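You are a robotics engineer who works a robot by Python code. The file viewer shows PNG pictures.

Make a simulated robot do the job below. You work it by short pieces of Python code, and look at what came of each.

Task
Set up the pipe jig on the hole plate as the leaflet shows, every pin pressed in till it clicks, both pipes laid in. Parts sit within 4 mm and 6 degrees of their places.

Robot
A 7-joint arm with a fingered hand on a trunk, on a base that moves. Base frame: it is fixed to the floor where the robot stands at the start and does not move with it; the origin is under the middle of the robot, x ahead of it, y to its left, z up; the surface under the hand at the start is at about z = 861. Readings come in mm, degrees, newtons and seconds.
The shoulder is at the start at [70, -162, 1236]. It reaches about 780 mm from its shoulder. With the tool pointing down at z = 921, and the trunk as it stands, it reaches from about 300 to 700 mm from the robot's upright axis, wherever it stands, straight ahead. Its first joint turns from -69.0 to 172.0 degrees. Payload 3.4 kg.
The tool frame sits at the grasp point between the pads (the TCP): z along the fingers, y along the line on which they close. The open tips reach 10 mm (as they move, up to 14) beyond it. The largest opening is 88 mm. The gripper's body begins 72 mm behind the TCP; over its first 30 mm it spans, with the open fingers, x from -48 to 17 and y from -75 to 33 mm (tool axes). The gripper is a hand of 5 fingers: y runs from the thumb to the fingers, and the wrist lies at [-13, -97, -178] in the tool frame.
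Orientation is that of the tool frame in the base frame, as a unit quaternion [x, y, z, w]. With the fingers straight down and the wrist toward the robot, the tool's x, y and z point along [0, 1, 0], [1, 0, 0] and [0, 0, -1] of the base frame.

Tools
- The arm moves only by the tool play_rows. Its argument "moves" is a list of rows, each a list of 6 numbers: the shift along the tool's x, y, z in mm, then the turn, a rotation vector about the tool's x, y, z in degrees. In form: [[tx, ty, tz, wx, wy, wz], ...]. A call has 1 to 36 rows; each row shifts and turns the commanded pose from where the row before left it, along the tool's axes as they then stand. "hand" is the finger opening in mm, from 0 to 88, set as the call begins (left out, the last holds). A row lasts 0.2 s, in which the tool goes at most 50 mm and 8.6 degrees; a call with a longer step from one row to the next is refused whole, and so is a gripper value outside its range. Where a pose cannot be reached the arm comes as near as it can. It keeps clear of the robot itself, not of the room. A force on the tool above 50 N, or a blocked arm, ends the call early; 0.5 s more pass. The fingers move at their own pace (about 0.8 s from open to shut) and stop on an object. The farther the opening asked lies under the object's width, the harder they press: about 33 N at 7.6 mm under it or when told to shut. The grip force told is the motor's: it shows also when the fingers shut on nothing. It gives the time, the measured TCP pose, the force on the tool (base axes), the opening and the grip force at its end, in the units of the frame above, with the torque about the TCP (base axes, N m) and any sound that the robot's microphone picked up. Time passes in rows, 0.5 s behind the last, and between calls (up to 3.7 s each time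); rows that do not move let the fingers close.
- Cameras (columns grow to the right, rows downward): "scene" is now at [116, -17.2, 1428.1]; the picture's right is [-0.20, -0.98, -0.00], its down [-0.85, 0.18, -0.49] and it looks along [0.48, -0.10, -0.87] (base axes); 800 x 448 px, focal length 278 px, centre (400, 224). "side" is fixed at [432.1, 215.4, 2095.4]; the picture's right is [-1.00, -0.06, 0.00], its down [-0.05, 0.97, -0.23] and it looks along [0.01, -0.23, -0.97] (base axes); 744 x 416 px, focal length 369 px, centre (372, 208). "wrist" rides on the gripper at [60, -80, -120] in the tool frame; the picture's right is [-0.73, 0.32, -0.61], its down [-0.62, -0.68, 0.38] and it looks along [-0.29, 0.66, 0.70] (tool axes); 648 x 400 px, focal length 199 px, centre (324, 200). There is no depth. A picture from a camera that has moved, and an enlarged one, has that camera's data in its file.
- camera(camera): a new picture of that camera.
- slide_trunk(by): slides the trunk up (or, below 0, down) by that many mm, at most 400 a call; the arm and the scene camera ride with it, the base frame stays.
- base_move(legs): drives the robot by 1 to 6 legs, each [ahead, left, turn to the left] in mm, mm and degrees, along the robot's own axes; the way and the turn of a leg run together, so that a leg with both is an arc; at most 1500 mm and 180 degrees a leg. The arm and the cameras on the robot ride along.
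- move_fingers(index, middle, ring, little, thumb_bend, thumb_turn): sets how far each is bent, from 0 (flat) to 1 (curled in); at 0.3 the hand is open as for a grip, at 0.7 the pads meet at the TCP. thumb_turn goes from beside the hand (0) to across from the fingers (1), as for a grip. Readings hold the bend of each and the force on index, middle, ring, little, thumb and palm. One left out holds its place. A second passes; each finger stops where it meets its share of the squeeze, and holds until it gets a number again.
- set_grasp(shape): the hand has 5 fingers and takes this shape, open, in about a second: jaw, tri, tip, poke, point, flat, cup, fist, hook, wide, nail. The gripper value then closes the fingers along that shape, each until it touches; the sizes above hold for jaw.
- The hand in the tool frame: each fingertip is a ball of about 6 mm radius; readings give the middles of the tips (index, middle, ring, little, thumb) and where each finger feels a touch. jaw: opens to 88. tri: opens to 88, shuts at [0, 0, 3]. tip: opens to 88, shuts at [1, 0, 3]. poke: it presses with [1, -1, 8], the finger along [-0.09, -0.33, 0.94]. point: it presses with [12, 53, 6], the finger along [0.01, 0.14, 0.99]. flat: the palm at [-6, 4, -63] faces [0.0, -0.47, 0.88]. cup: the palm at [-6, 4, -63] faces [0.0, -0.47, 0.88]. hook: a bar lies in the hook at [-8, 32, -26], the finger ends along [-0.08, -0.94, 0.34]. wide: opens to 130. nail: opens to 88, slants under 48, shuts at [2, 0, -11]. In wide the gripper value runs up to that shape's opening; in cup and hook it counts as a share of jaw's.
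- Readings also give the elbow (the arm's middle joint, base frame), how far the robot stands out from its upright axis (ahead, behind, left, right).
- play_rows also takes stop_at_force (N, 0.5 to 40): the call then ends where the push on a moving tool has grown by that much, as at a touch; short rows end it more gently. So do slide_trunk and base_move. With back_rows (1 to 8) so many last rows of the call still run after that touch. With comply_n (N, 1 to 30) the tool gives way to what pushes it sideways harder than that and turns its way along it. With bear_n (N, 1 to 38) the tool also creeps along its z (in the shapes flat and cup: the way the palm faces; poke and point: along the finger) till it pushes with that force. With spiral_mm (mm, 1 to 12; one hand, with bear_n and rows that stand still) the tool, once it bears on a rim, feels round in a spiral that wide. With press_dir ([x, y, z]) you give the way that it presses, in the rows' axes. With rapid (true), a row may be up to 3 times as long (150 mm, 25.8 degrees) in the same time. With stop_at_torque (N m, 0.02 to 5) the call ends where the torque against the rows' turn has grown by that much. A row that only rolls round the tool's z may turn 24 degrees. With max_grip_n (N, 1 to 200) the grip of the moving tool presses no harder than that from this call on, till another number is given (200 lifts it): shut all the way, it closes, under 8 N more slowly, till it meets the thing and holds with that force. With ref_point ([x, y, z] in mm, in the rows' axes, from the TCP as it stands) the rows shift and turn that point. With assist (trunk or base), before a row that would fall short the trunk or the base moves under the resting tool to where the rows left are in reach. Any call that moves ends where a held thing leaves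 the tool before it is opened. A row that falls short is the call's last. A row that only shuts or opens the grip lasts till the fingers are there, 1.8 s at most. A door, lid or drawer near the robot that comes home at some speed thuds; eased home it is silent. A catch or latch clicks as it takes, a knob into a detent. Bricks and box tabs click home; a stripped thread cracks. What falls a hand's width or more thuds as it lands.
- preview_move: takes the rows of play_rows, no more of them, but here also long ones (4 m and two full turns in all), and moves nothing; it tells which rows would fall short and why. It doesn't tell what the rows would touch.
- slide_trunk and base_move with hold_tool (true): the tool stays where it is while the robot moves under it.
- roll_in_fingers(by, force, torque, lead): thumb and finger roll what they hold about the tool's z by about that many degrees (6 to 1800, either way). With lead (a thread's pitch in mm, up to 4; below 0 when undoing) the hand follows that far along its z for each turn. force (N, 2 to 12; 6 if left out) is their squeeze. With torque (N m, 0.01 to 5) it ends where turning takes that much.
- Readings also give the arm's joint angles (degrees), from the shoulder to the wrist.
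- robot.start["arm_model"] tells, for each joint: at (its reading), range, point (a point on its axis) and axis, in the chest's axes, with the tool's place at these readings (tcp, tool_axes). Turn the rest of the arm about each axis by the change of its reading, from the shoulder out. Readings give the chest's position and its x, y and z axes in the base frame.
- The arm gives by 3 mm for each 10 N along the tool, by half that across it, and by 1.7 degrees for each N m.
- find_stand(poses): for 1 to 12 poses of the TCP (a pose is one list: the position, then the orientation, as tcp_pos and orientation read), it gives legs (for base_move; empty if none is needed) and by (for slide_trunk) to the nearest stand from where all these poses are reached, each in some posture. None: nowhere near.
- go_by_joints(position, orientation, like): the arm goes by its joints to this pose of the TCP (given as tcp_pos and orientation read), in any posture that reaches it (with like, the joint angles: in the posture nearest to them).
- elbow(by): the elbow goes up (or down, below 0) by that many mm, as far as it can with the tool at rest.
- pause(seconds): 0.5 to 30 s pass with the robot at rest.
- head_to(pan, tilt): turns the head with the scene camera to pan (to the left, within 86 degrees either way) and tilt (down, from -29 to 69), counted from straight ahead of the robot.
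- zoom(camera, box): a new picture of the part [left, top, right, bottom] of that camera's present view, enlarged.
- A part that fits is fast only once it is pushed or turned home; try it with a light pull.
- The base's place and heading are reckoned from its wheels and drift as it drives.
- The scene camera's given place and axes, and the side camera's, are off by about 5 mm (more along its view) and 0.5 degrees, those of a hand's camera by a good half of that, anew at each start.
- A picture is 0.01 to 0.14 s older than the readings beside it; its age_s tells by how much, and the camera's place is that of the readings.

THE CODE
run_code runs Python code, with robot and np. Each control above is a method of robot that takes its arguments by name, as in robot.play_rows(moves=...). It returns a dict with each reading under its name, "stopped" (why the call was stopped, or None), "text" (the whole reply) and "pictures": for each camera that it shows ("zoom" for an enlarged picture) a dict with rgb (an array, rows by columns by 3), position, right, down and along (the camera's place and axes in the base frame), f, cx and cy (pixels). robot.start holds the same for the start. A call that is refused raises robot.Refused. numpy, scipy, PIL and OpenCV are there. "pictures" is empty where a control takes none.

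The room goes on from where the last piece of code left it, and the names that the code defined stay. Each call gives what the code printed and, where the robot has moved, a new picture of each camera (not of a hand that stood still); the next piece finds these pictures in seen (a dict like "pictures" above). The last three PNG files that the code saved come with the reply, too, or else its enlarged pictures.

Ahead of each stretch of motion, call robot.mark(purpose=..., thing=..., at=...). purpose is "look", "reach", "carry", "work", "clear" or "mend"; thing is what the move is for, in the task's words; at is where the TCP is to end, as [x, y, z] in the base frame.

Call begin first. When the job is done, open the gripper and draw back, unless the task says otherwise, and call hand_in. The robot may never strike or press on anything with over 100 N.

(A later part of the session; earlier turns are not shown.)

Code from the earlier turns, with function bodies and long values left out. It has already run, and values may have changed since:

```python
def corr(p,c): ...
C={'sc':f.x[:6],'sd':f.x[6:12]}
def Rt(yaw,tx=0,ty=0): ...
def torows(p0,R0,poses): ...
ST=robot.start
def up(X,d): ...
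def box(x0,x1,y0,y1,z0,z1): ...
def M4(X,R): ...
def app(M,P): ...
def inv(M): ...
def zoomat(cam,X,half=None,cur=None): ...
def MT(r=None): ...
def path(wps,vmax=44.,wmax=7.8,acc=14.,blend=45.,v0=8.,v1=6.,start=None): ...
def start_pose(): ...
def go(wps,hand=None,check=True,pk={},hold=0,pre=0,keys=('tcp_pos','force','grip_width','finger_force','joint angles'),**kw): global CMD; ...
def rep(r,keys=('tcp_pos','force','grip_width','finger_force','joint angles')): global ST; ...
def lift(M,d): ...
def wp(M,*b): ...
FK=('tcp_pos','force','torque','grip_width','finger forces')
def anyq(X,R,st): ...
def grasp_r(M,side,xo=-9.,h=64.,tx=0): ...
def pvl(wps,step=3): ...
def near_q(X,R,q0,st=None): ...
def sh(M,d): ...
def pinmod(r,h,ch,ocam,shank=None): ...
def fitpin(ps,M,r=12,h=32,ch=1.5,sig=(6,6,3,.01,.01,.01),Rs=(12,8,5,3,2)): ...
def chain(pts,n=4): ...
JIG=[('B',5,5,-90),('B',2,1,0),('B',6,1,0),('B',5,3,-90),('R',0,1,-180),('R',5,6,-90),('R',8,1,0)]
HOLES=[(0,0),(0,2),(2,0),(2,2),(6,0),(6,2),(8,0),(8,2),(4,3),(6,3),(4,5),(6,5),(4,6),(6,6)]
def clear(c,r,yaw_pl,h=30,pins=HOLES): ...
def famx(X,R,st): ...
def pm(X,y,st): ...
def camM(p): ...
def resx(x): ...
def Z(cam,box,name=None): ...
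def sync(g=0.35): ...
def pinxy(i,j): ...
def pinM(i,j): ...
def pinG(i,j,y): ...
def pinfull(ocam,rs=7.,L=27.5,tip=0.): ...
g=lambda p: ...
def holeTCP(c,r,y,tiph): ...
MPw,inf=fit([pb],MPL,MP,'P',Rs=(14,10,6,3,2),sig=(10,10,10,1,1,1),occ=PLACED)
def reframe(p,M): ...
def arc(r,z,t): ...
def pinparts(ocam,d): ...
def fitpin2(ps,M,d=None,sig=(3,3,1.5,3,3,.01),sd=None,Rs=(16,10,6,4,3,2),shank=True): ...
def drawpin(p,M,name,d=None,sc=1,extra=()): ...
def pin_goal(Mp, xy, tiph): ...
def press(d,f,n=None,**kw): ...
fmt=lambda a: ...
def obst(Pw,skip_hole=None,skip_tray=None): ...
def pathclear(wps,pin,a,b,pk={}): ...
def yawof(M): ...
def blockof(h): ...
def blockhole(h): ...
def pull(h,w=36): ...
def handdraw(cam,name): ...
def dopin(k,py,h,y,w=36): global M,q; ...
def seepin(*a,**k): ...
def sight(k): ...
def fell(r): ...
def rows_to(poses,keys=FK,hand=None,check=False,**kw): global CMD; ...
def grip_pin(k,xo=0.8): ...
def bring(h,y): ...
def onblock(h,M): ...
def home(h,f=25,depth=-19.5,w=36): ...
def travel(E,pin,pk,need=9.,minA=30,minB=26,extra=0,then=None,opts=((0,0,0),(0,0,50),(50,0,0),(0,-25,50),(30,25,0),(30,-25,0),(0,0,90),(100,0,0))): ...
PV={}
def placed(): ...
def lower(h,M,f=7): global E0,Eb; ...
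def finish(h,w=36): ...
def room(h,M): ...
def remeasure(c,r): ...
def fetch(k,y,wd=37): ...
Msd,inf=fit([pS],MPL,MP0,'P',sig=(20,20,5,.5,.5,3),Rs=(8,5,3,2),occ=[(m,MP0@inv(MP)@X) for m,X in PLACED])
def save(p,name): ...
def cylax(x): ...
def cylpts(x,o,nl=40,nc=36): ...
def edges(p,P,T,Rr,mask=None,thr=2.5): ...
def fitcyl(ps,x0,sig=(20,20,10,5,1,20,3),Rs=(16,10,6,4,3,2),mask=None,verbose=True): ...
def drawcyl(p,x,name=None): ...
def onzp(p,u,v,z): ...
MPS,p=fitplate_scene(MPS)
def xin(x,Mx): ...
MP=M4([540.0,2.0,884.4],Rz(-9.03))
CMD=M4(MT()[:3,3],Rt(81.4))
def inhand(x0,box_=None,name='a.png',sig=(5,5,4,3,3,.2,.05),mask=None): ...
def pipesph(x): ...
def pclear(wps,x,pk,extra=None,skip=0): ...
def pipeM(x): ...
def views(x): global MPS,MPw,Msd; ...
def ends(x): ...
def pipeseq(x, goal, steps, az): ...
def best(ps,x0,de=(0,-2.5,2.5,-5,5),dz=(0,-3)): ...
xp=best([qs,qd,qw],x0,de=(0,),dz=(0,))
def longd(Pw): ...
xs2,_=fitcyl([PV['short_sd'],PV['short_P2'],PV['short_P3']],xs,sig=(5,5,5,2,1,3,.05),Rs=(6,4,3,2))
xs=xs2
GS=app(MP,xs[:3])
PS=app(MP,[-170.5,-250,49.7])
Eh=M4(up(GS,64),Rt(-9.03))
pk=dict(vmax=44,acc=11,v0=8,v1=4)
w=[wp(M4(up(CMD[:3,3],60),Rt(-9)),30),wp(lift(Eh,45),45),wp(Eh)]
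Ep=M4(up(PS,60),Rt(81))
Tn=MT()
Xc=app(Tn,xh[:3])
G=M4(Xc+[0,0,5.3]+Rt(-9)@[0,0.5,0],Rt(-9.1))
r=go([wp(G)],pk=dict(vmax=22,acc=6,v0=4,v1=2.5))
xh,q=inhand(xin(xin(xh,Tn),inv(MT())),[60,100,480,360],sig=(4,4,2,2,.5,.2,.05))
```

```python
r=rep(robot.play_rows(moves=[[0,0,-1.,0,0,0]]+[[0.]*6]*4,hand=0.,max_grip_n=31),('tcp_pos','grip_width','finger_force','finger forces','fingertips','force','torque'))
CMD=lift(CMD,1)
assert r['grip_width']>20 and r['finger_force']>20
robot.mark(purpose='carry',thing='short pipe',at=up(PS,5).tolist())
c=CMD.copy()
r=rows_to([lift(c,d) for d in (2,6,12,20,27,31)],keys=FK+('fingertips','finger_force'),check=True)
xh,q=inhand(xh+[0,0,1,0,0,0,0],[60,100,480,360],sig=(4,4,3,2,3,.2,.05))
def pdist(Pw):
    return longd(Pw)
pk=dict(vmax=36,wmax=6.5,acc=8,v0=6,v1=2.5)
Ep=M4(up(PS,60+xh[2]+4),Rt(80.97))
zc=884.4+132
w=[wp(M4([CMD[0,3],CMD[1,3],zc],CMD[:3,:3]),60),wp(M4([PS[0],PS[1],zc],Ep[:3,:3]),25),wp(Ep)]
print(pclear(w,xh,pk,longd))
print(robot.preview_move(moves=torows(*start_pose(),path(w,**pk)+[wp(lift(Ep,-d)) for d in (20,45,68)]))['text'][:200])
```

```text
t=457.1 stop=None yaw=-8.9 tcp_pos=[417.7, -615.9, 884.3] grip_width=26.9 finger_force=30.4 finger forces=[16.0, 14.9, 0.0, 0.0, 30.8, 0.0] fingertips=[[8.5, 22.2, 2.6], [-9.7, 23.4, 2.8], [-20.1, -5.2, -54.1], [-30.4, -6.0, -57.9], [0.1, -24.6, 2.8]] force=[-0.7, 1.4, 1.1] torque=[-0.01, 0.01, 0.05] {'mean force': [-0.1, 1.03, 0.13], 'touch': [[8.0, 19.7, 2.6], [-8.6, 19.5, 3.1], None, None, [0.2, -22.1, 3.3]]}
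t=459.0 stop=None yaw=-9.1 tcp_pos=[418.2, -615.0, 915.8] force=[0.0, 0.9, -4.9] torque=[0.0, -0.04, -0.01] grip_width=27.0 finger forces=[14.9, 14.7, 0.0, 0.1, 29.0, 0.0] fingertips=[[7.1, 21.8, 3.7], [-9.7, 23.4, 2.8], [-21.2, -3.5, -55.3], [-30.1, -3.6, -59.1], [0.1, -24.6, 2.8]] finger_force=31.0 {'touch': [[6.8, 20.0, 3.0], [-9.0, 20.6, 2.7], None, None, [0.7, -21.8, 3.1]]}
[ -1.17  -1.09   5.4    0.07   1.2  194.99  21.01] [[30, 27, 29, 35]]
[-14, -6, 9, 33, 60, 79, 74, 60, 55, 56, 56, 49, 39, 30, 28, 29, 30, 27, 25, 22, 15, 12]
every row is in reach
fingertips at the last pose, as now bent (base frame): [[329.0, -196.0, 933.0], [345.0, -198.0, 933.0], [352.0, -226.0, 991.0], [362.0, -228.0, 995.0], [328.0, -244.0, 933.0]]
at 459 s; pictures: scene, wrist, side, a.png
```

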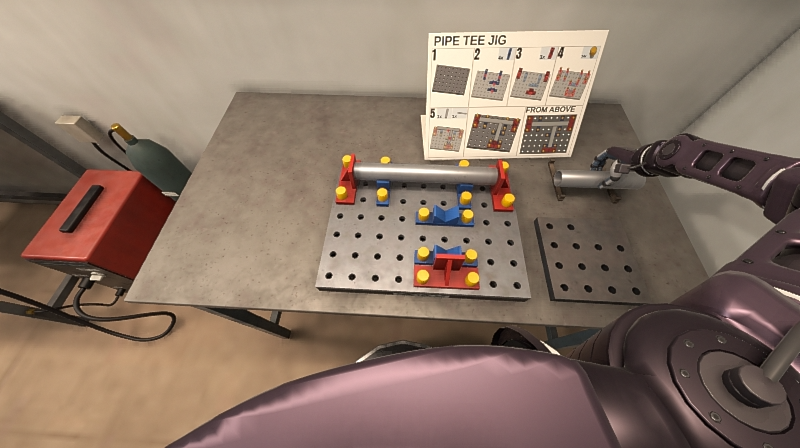

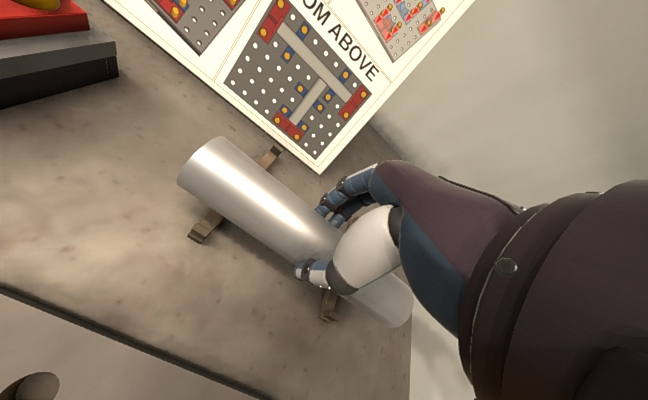

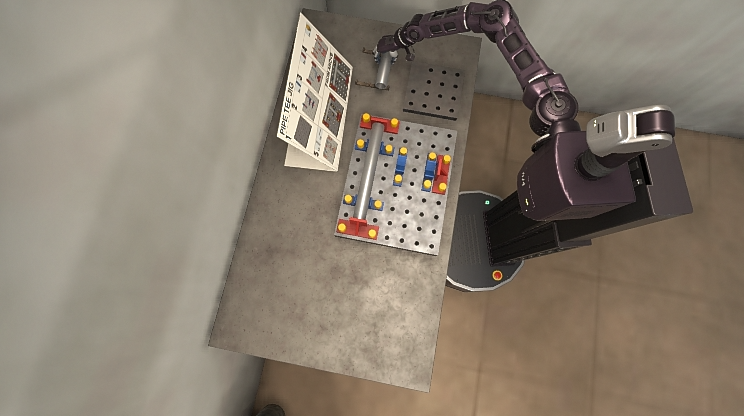

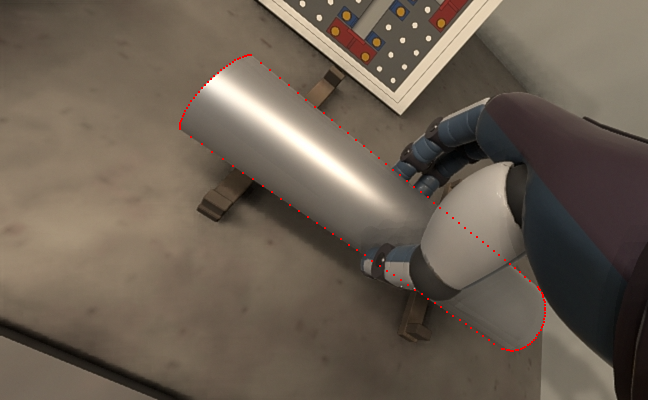

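```python
Ep=M4(up(PS,62+xh[2])-Rt(80.97)@[xh[0],xh[1],0],Rt(80.97))
w=[wp(M4([CMD[0,3],CMD[1,3],zc],CMD[:3,:3]),60),wp(M4([Ep[0,3],Ep[1,3],zc],Ep[:3,:3]),25),wp(Ep)]
r=go(w,pk=pk,keys=FK+('joint angles','fingertips'),max_grip_n=33);sync()
x0=xin(xh,inv(MP)@MT());print(x0)
qs,qd,qw=views(x0)
xp=best([qs,qd,qw],x0);ends(xp);print('in hand',xin(xp,inv(MT())@MPw))
for nm,ps in (('scene+side',[qs,qd]),('wrist',[qw])):
    print(nm,end=' ');fitcyl(ps,xp,sig=(4,4,4,2,2,.3,.05),Rs=(5,3,2))
drawcyl(qs,xp,'a.png');drawcyl(qd,xp,'b.png');drawcyl(qw,xp,'c.png')
```

```text
t=464.5 stop=None yaw=80.7 tcp_pos=[331.0, -217.6, 1000.2] force=[0.1, -0.2, -5.4] torque=[-0.01, 0.0, 0.01] grip_width=26.6 finger forces=[14.3, 14.8, 0.0, 0.0, 30.1, 0.0] joint angles=[92.8, 69.5, -111.4, 117.8, 105.4, -41.4, -39.1] fingertips=[[6.2, 23.2, 3.1], [-7.3, 22.0, 4.1], [-20.7, -3.4, -54.9], [-30.1, -3.6, -59.1], [0.4, -23.3, 1.7]] {'touch': [[5.7, 20.6, 3.3], [-7.0, 19.7, 3.5], None, None, [0.4, -20.7, 3.6]]}
   rows 22 err [-0.4 -0.7 -1.3] [ 0.02  0.23 -0.26]
[-170.8  -250.78  110.4   179.67   -0.98  194.99   21.01]
plate [543.18  -0.29 880.37  -8.93   0.06  -0.04] 690 641 0.37
side plate [543.08   9.82 880.79  -7.99   0.01  -0.03] 691
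wrist plate [540.79   0.8  883.24  -9.06  -0.02  -0.05] 298 290
[-170.72 -250.58  108.42  177.68    1.88  195.25   21.01] [[29, 24, 6, 28], [27, 32, 27, 36], [32, 28, 32, 27]]
   end [ -73.2 -254.5  105.2] bottom [ -73.9 -254.5   84.2] top [ -72.5 -254.6  126.2]
   end [-268.2 -246.6  111.6] bottom [-268.9 -246.6   90.6] top [-267.5 -246.7  132.6]
in hand [ -2.05  -1.76   8.37   2.09  -1.62 195.25  21.01]
scene+side [-170.55 -250.81  107.99  177.54    1.85  195.54   21.01] [[28, 21, 11, 32], [27, 36, 36, 36]]
wrist [-170.82 -250.17  108.18  177.78    1.86  195.24   21.01] [[34, 28, 36, 31]]
at 465 s; pictures: scene, wrist, side, a.png, b.png, c.png
```

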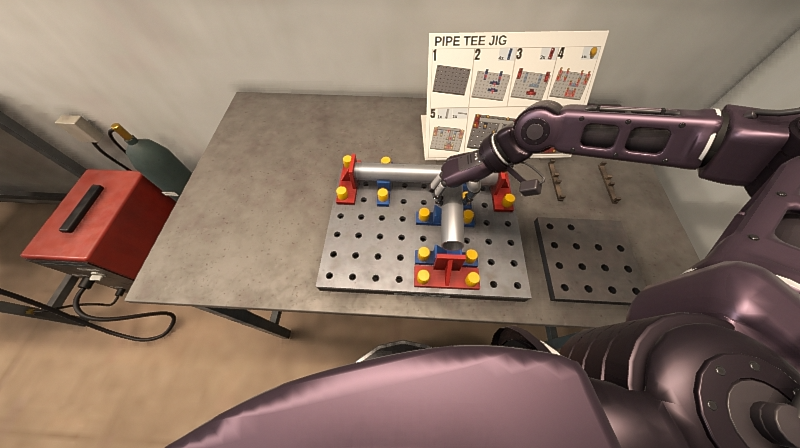

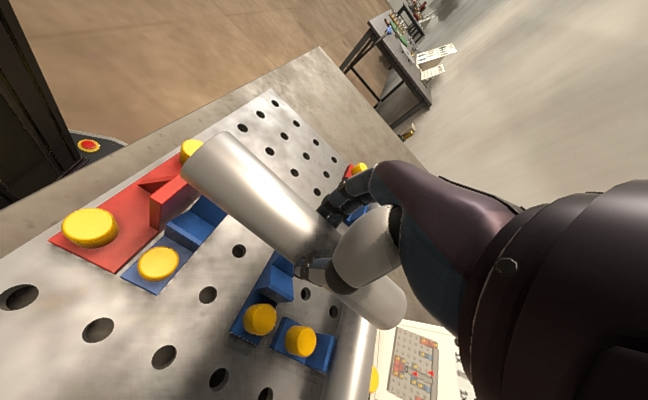

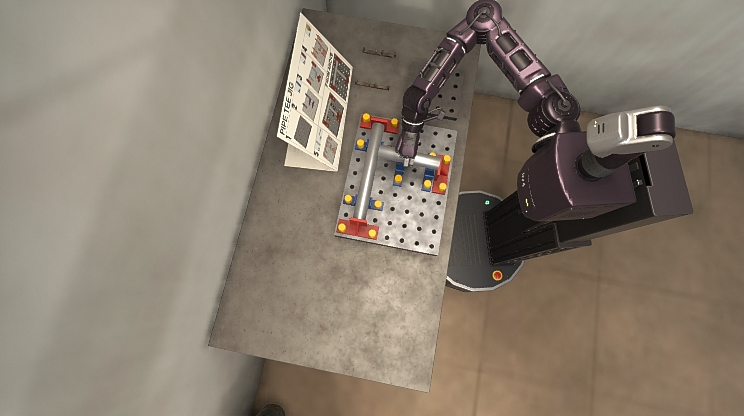

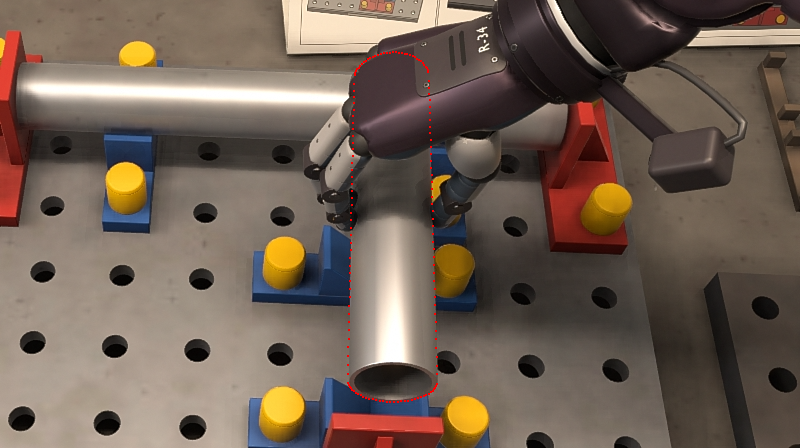

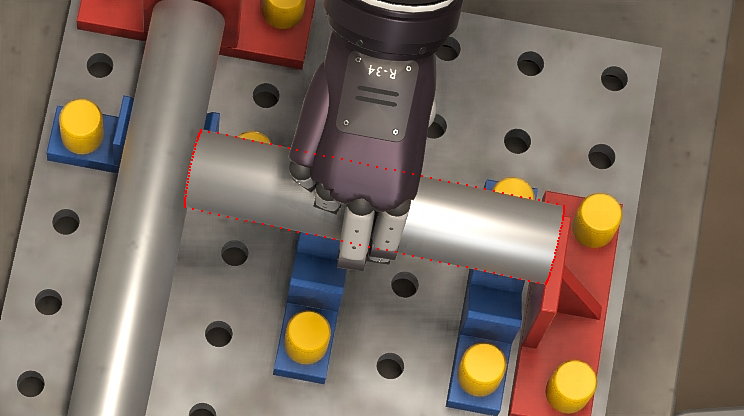

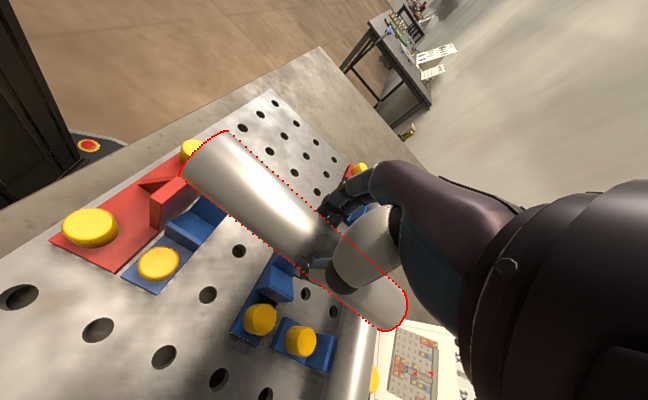

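```python
xq=np.array([-170.7,-250.5,108.2,177.66,1.87,195,21])
seq=pipeseq(xq,(-169.7,-250.0),[(0.2,107),(0.55,104.5),(0.85,101.5),(1,98),(1,93.5),(1,88.5),(1,83.5),(1,78.5)],180)+pipeseq(xq,(-170.0,-250.0),[(1,73.5),(1,68.5)],180)+pipeseq(xq,(-170.4,-250.0),[(1,63.5),(1,59),(1,55.5),(1,53),(1,51),(1,49.3),(1,47.8)],180)
r=rows_to(seq,check=True,stop_at_force=4.5,keys=FK+('fingertips',))
x0=np.array([-170.5,-250.,49.7,180,0,195,21])
qs,qd,qw=views(x0)
xp=best([qs,qd,qw],x0,de=(0,-2,2),dz=(0,3));ends(xp);print('in hand',xin(xp,inv(MT())@MPw))
drawcyl(qs,xp,'a.png');drawcyl(qd,xp,'b.png')
```

```text
t=468.8 stop=stopped in row 17: the force on the tool changed by as much as was asked; the commanded pose now lies on the row's line, as far along as the tool got yaw=83.1 tcp_pos=[330.9, -216.8, 944.0] force=[-0.6, 0.4, -4.1] torque=[0.02, -0.03, -0.05] grip_width=26.3 finger forces=[15.2, 14.8, 0.1, 0.0, 30.0, 0.0] fingertips=[[6.5, 21.7, 3.6], [-7.5, 21.9, 3.4], [-20.7, -3.4, -54.9], [-30.1, -3.6, -59.1], [0.4, -23.3, 1.7]] {'touch': [[6.8, 18.7, 3.8], [-7.3, 18.7, 3.4], None, None, [0.1, -20.7, 3.3]], 'stopped in row 17': "the force on the tool changed by as much as was asked; the commanded pose now lies on the row's line, as far along as the tool got"}
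plate [543.1   -0.23 880.29  -8.92   0.1   -0.02] 712 650 0.39
side plate [543.07   9.86 880.76  -7.98   0.01  -0.03] 680
wrist plate [539.71   1.66 883.54  -8.99  -0.1   -0.06] 235 210
[-170.   -250.05   49.59  180.15    0.27  195.34   21.  ] [[25, 29, 23, 3], [25, 35, 34, 36], [34, 27, 22, 36]]
   end [ -72.3 -249.8   49.1] bottom [ -72.4 -249.8   28.1] top [ -72.2 -249.8   70.1]
   end [-267.7 -250.3   50.1] bottom [-267.8 -250.3   29.1] top [-267.6 -250.3   71.1]
in hand [ -1.62  -1.66  10.95   1.96  -1.9  195.34  21.  ]
at 469 s; pictures: scene, wrist, side, a.png, b.png
```

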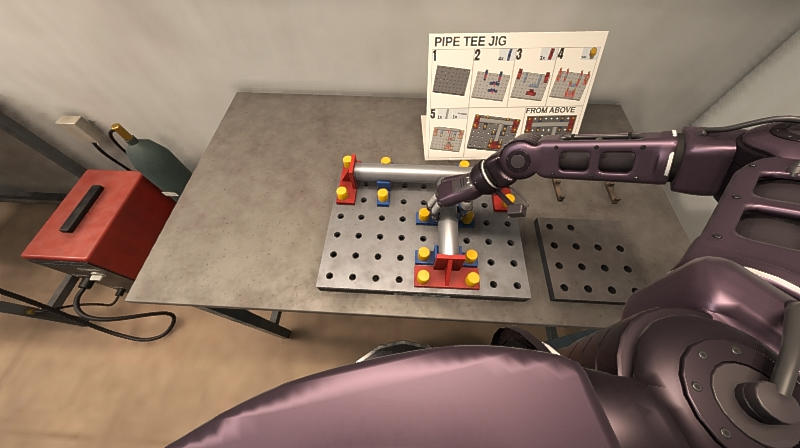

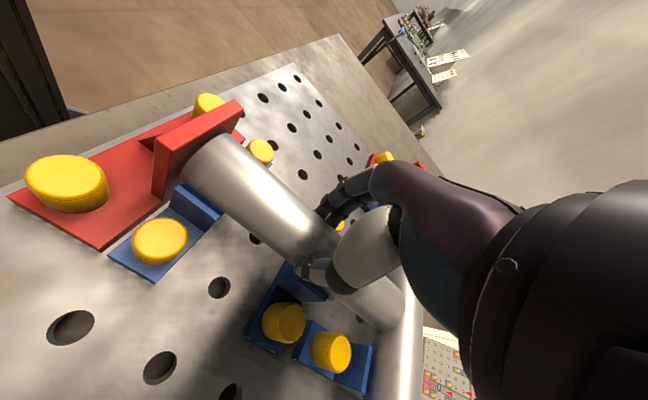

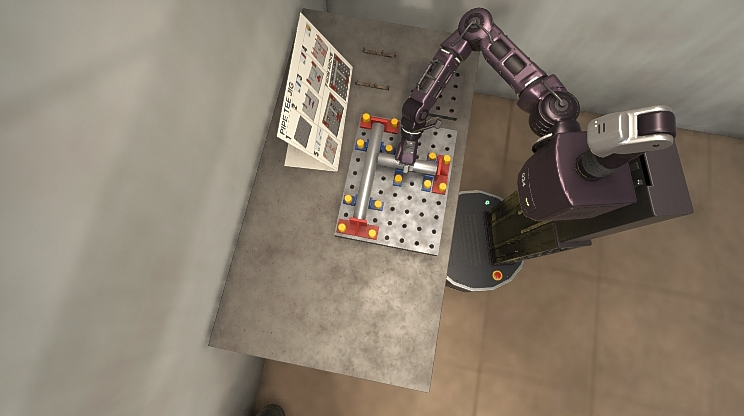

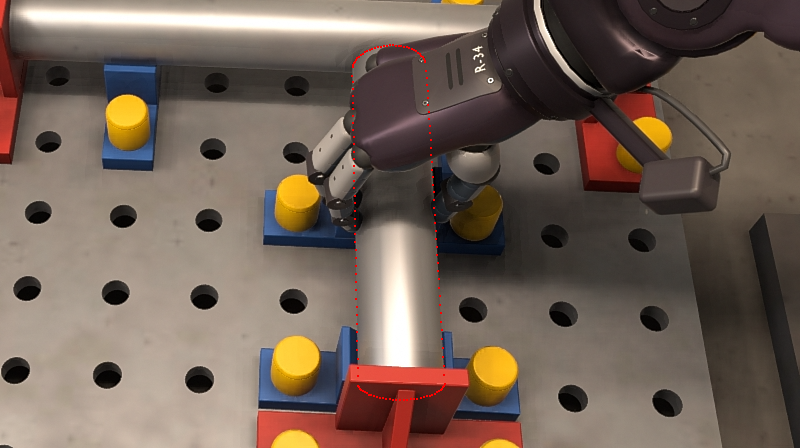

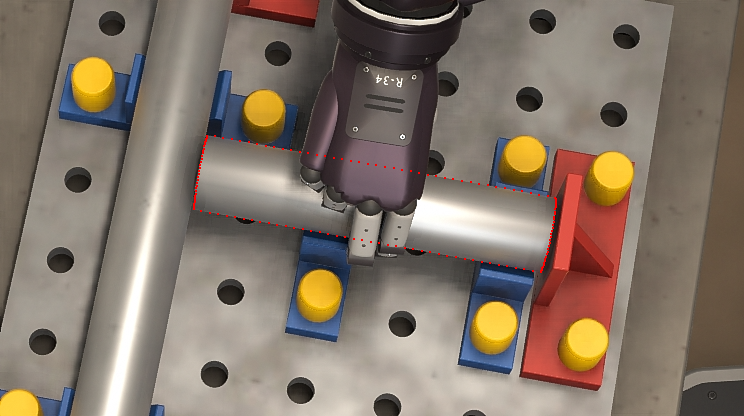

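```python
Eo=M4([300.,-470.,1075.],Rt(55))
robot.mark(purpose='clear',thing='short pipe',at=Eo[:3,3].tolist())
r=rep(robot.play_rows(moves=[[0.]*6],hand=64.),('tcp_pos','grip_width','force'))
pk=dict(vmax=44,acc=11,v0=8,v1=5)
w=[wp(M4(up(CMD[:3,3],75),Rt(82)),35),wp(Eo)]
print(pclear(w,None,pk,longd))
t=robot.preview_move(moves=torows(*start_pose(),path(w,**pk)))['text'];print(t[:200])
if t.startswith('every'): r=go(w,pk=pk,check=False)
```

```text
t=470.2 stop=None yaw=83.2 tcp_pos=[330.7, -216.8, 943.6] grip_width=64.2 force=[-0.7, 0.1, 0.1] {'mean force': [0.03, -0.01, -0.66]}
[8, 20, 42, 70, 90, 105, 107, 111, 124, 139, 151, 158]
every row is in reach
fingertips at the last pose, as now bent (base frame): [[317.0, -435.0, 1070.0], [329.0, -443.0, 1070.0], [315.0, -487.0, 1121.0], [323.0, -494.0, 1127.0], [279.0, -503.0, 1072.0
t=473.6 stop=None yaw=55.3 tcp_pos=[300.8, -468.6, 1073.8] force=[-0.1, 0.7, -0.1] grip_width=64.2 finger_force=0.1 joint angles=[97.2, 102.8, -97.3, 101.6, 118.4, -67.4, -56.8] 
   rows 12 err [ 0.8  1.4 -1.2] [-0.03 -0.11  0.34]
at 474 s; pictures: scene, wrist, side
```

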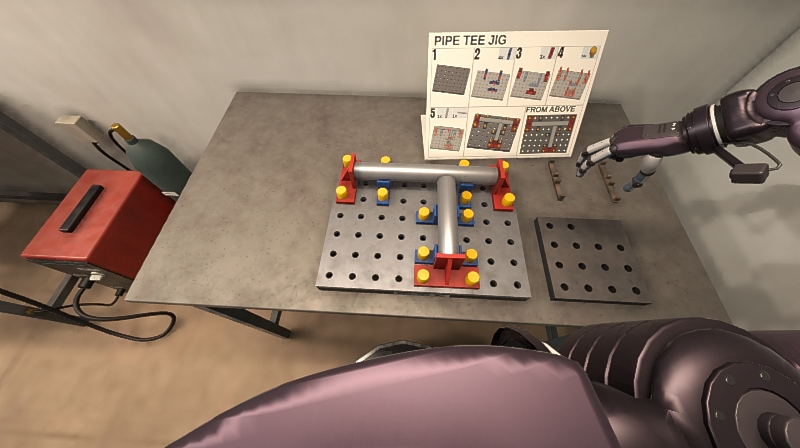

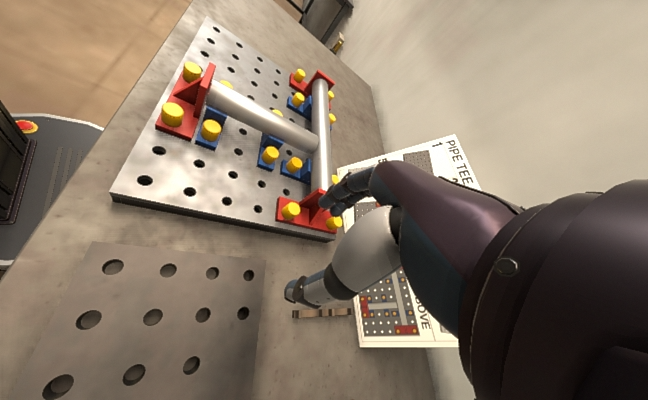

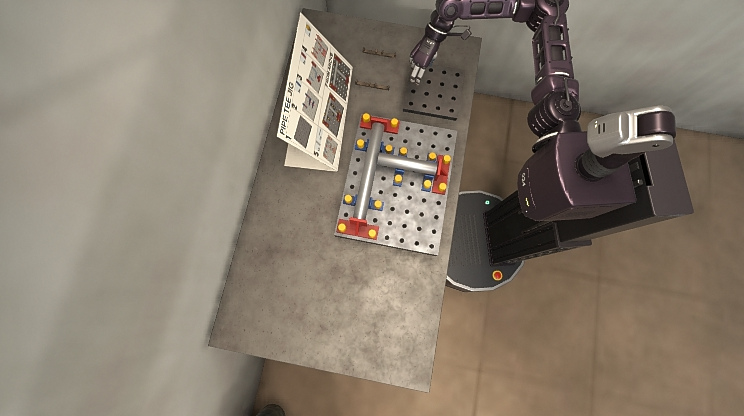

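```python
xl0=np.array([-50,-200,49.7,-90,0,336.3,21]);xs0=np.array([-170.5,-250,49.7,180,0,195,21])
qs,qd,qw=views(xl0);print('long',end=' ');fitcyl([qs,qd],xl0,sig=(5,5,5,3,3,.3,.05),Rs=(8,5,3,2))
qs,qd,qw=views(xs0);print('short',end=' ');fitcyl([qs,qd],xs0,sig=(5,5,5,3,3,.3,.05),Rs=(8,5,3,2))
for k,c,r,a in JIG: print(k,(c,r),end=' ');remeasure(c,r)
for h in HOLES:
    M0=M4([-50*h[1],-50*h[0],12],np.eye(3));bx=app(M0,box(-30,30,-30,30,0,25))
    a=reframe(corr(zoomat('scene',app(MPS,bx)),C['sc']),MPS);b=reframe(corr(zoomat('side',app(Msd,bx)),C['sd']),Msd)
    Mx,_,i2=fitpin2([a,b],M0,shank=False,sig=(3,3,4,.5,.5,.01),Rs=(10,6,4,3,2));print(h,(Mx[:3,3]-[-50*h[1],-50*h[0],0]).round(1),i2[0],i2[2])
Z('scene',[290,140,560,305],'a.png');Z('scene',[420,25,620,165],'b.png');Z('scene',[505,100,595,158],'c.png')
```

```text
plate [543.26  -0.3  880.33  -8.94   0.07  -0.05] 689 652 0.36
side plate [543.07   9.83 880.74  -7.99   0.01  -0.03] 739
wrist plate [540.69   2.02 883.38  -8.97  -0.01  -0.01] 249 221
long [ -49.93 -199.07   49.57  -89.95    0.07  336.47   21.01] [[40, 29, 36, 36], [37, 39, 15, 36]]
plate [543.28  -0.3  880.38  -8.94   0.04  -0.06] 691 647 0.36
side plate [543.08   9.81 880.73  -7.99   0.01  -0.03] 736
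wrist plate [540.72   1.97 883.42  -8.98  -0.01  -0.01] 247 221
short [-169.63 -249.9    49.76  180.      0.43  195.38   20.99] [[38, 34, 36, 4], [39, 40, 33, 36]]
B (5, 5) side rel [ 0.08  0.15 -0.03] 396 0.12 150 122 0.16
B (2, 1) side rel [-0.04  0.01  0.16] 323 0.08 195 190 0.2
B (6, 1) side rel [ 0.26 -0.02 -0.12] 261 0.1 159 156 0.15
B (5, 3) side rel [-0.07  0.23  0.05] 452 0.11 142 134 0.14
R (0, 1) side rel [-0.38  0.13  0.07] 192 0.09 347 321 0.25
R (5, 6) side rel [-0.13 -0.27  0.39] 362 0.13 303 280 0.2
R (8, 1) side rel [-0.16 -0.1   0.05] 167 0.08 287 259 0.22
(0, 0) [ 0.6 -0.3 12.4] (68, 66) (104, 96)
(0, 2) [ 0.3 -0.4 12.4] (112, 102) (112, 110)
(2, 0) [ 1.   0.4 12.5] (51, 46) (112, 94)
(2, 2) [ 0.   0.1 12.6] (111, 106) (112, 96)
(6, 0) [ 0.4 -0.3 12.3] (48, 47) (112, 106)
(6, 2) [ 0.4  0.4 13. ] (107, 101) (92, 85)
(8, 0) [ 0.2 -0.1 12.2] (55, 50) (112, 112)
(8, 2) [-0.4  0.3 12.9] (112, 109) (110, 81)
(4, 3) [-0.2  0.  12.8] (102, 96) (112, 105)
(6, 3) [-0.1 -0.1 12.6] (101, 93) (103, 93)
(4, 5) [ 0.5  0.  13.7] (101, 82) (112, 105)
(6, 5) [ 0.2 -0.6 12.9] (85, 76) (104, 100)
(4, 6) [-0.5  0.1 13.4] (112, 102) (112, 107)
(6, 6) [ 0.1 -0.4 13.2] (110, 95) (108, 96)
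at 474 s; pictures: a.png, b.png, c.png
```

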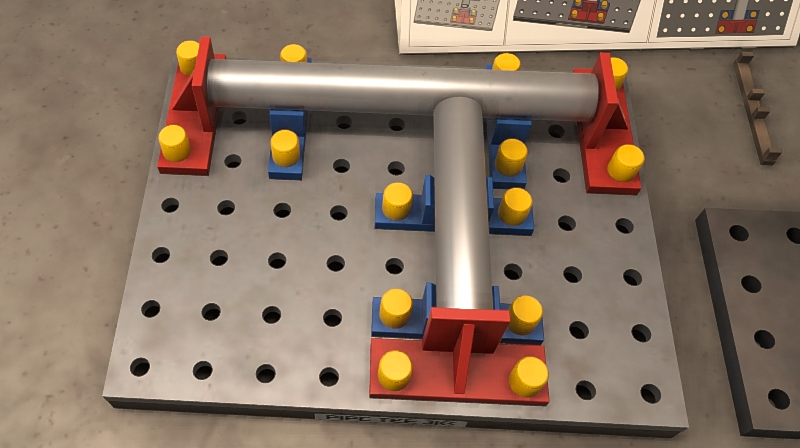

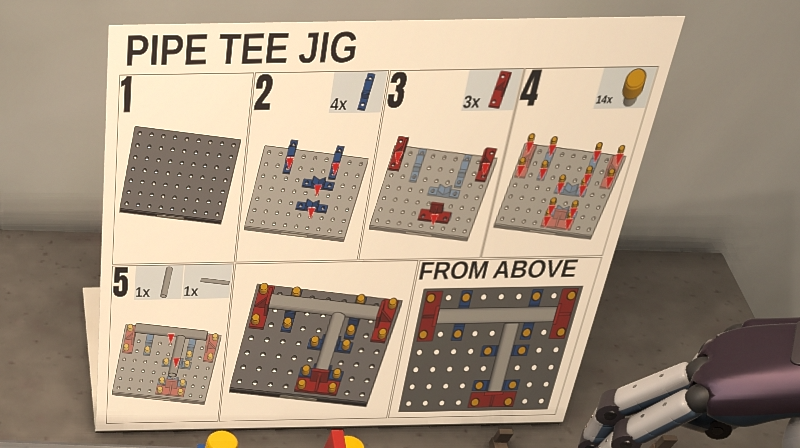

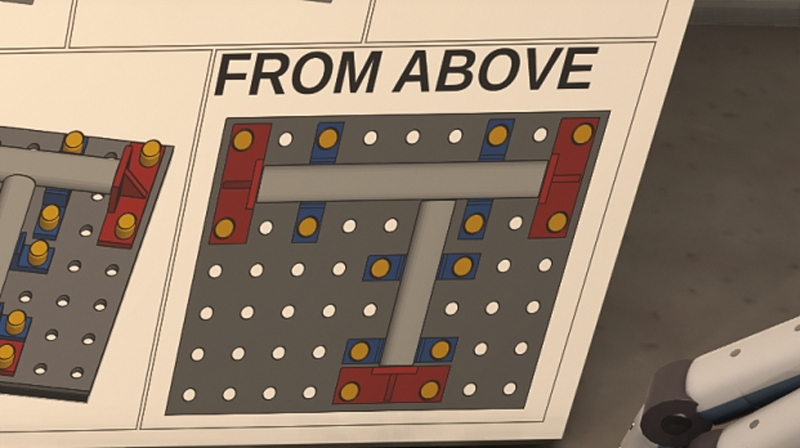

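Request:
hand_in()

```text
Handed in.
```

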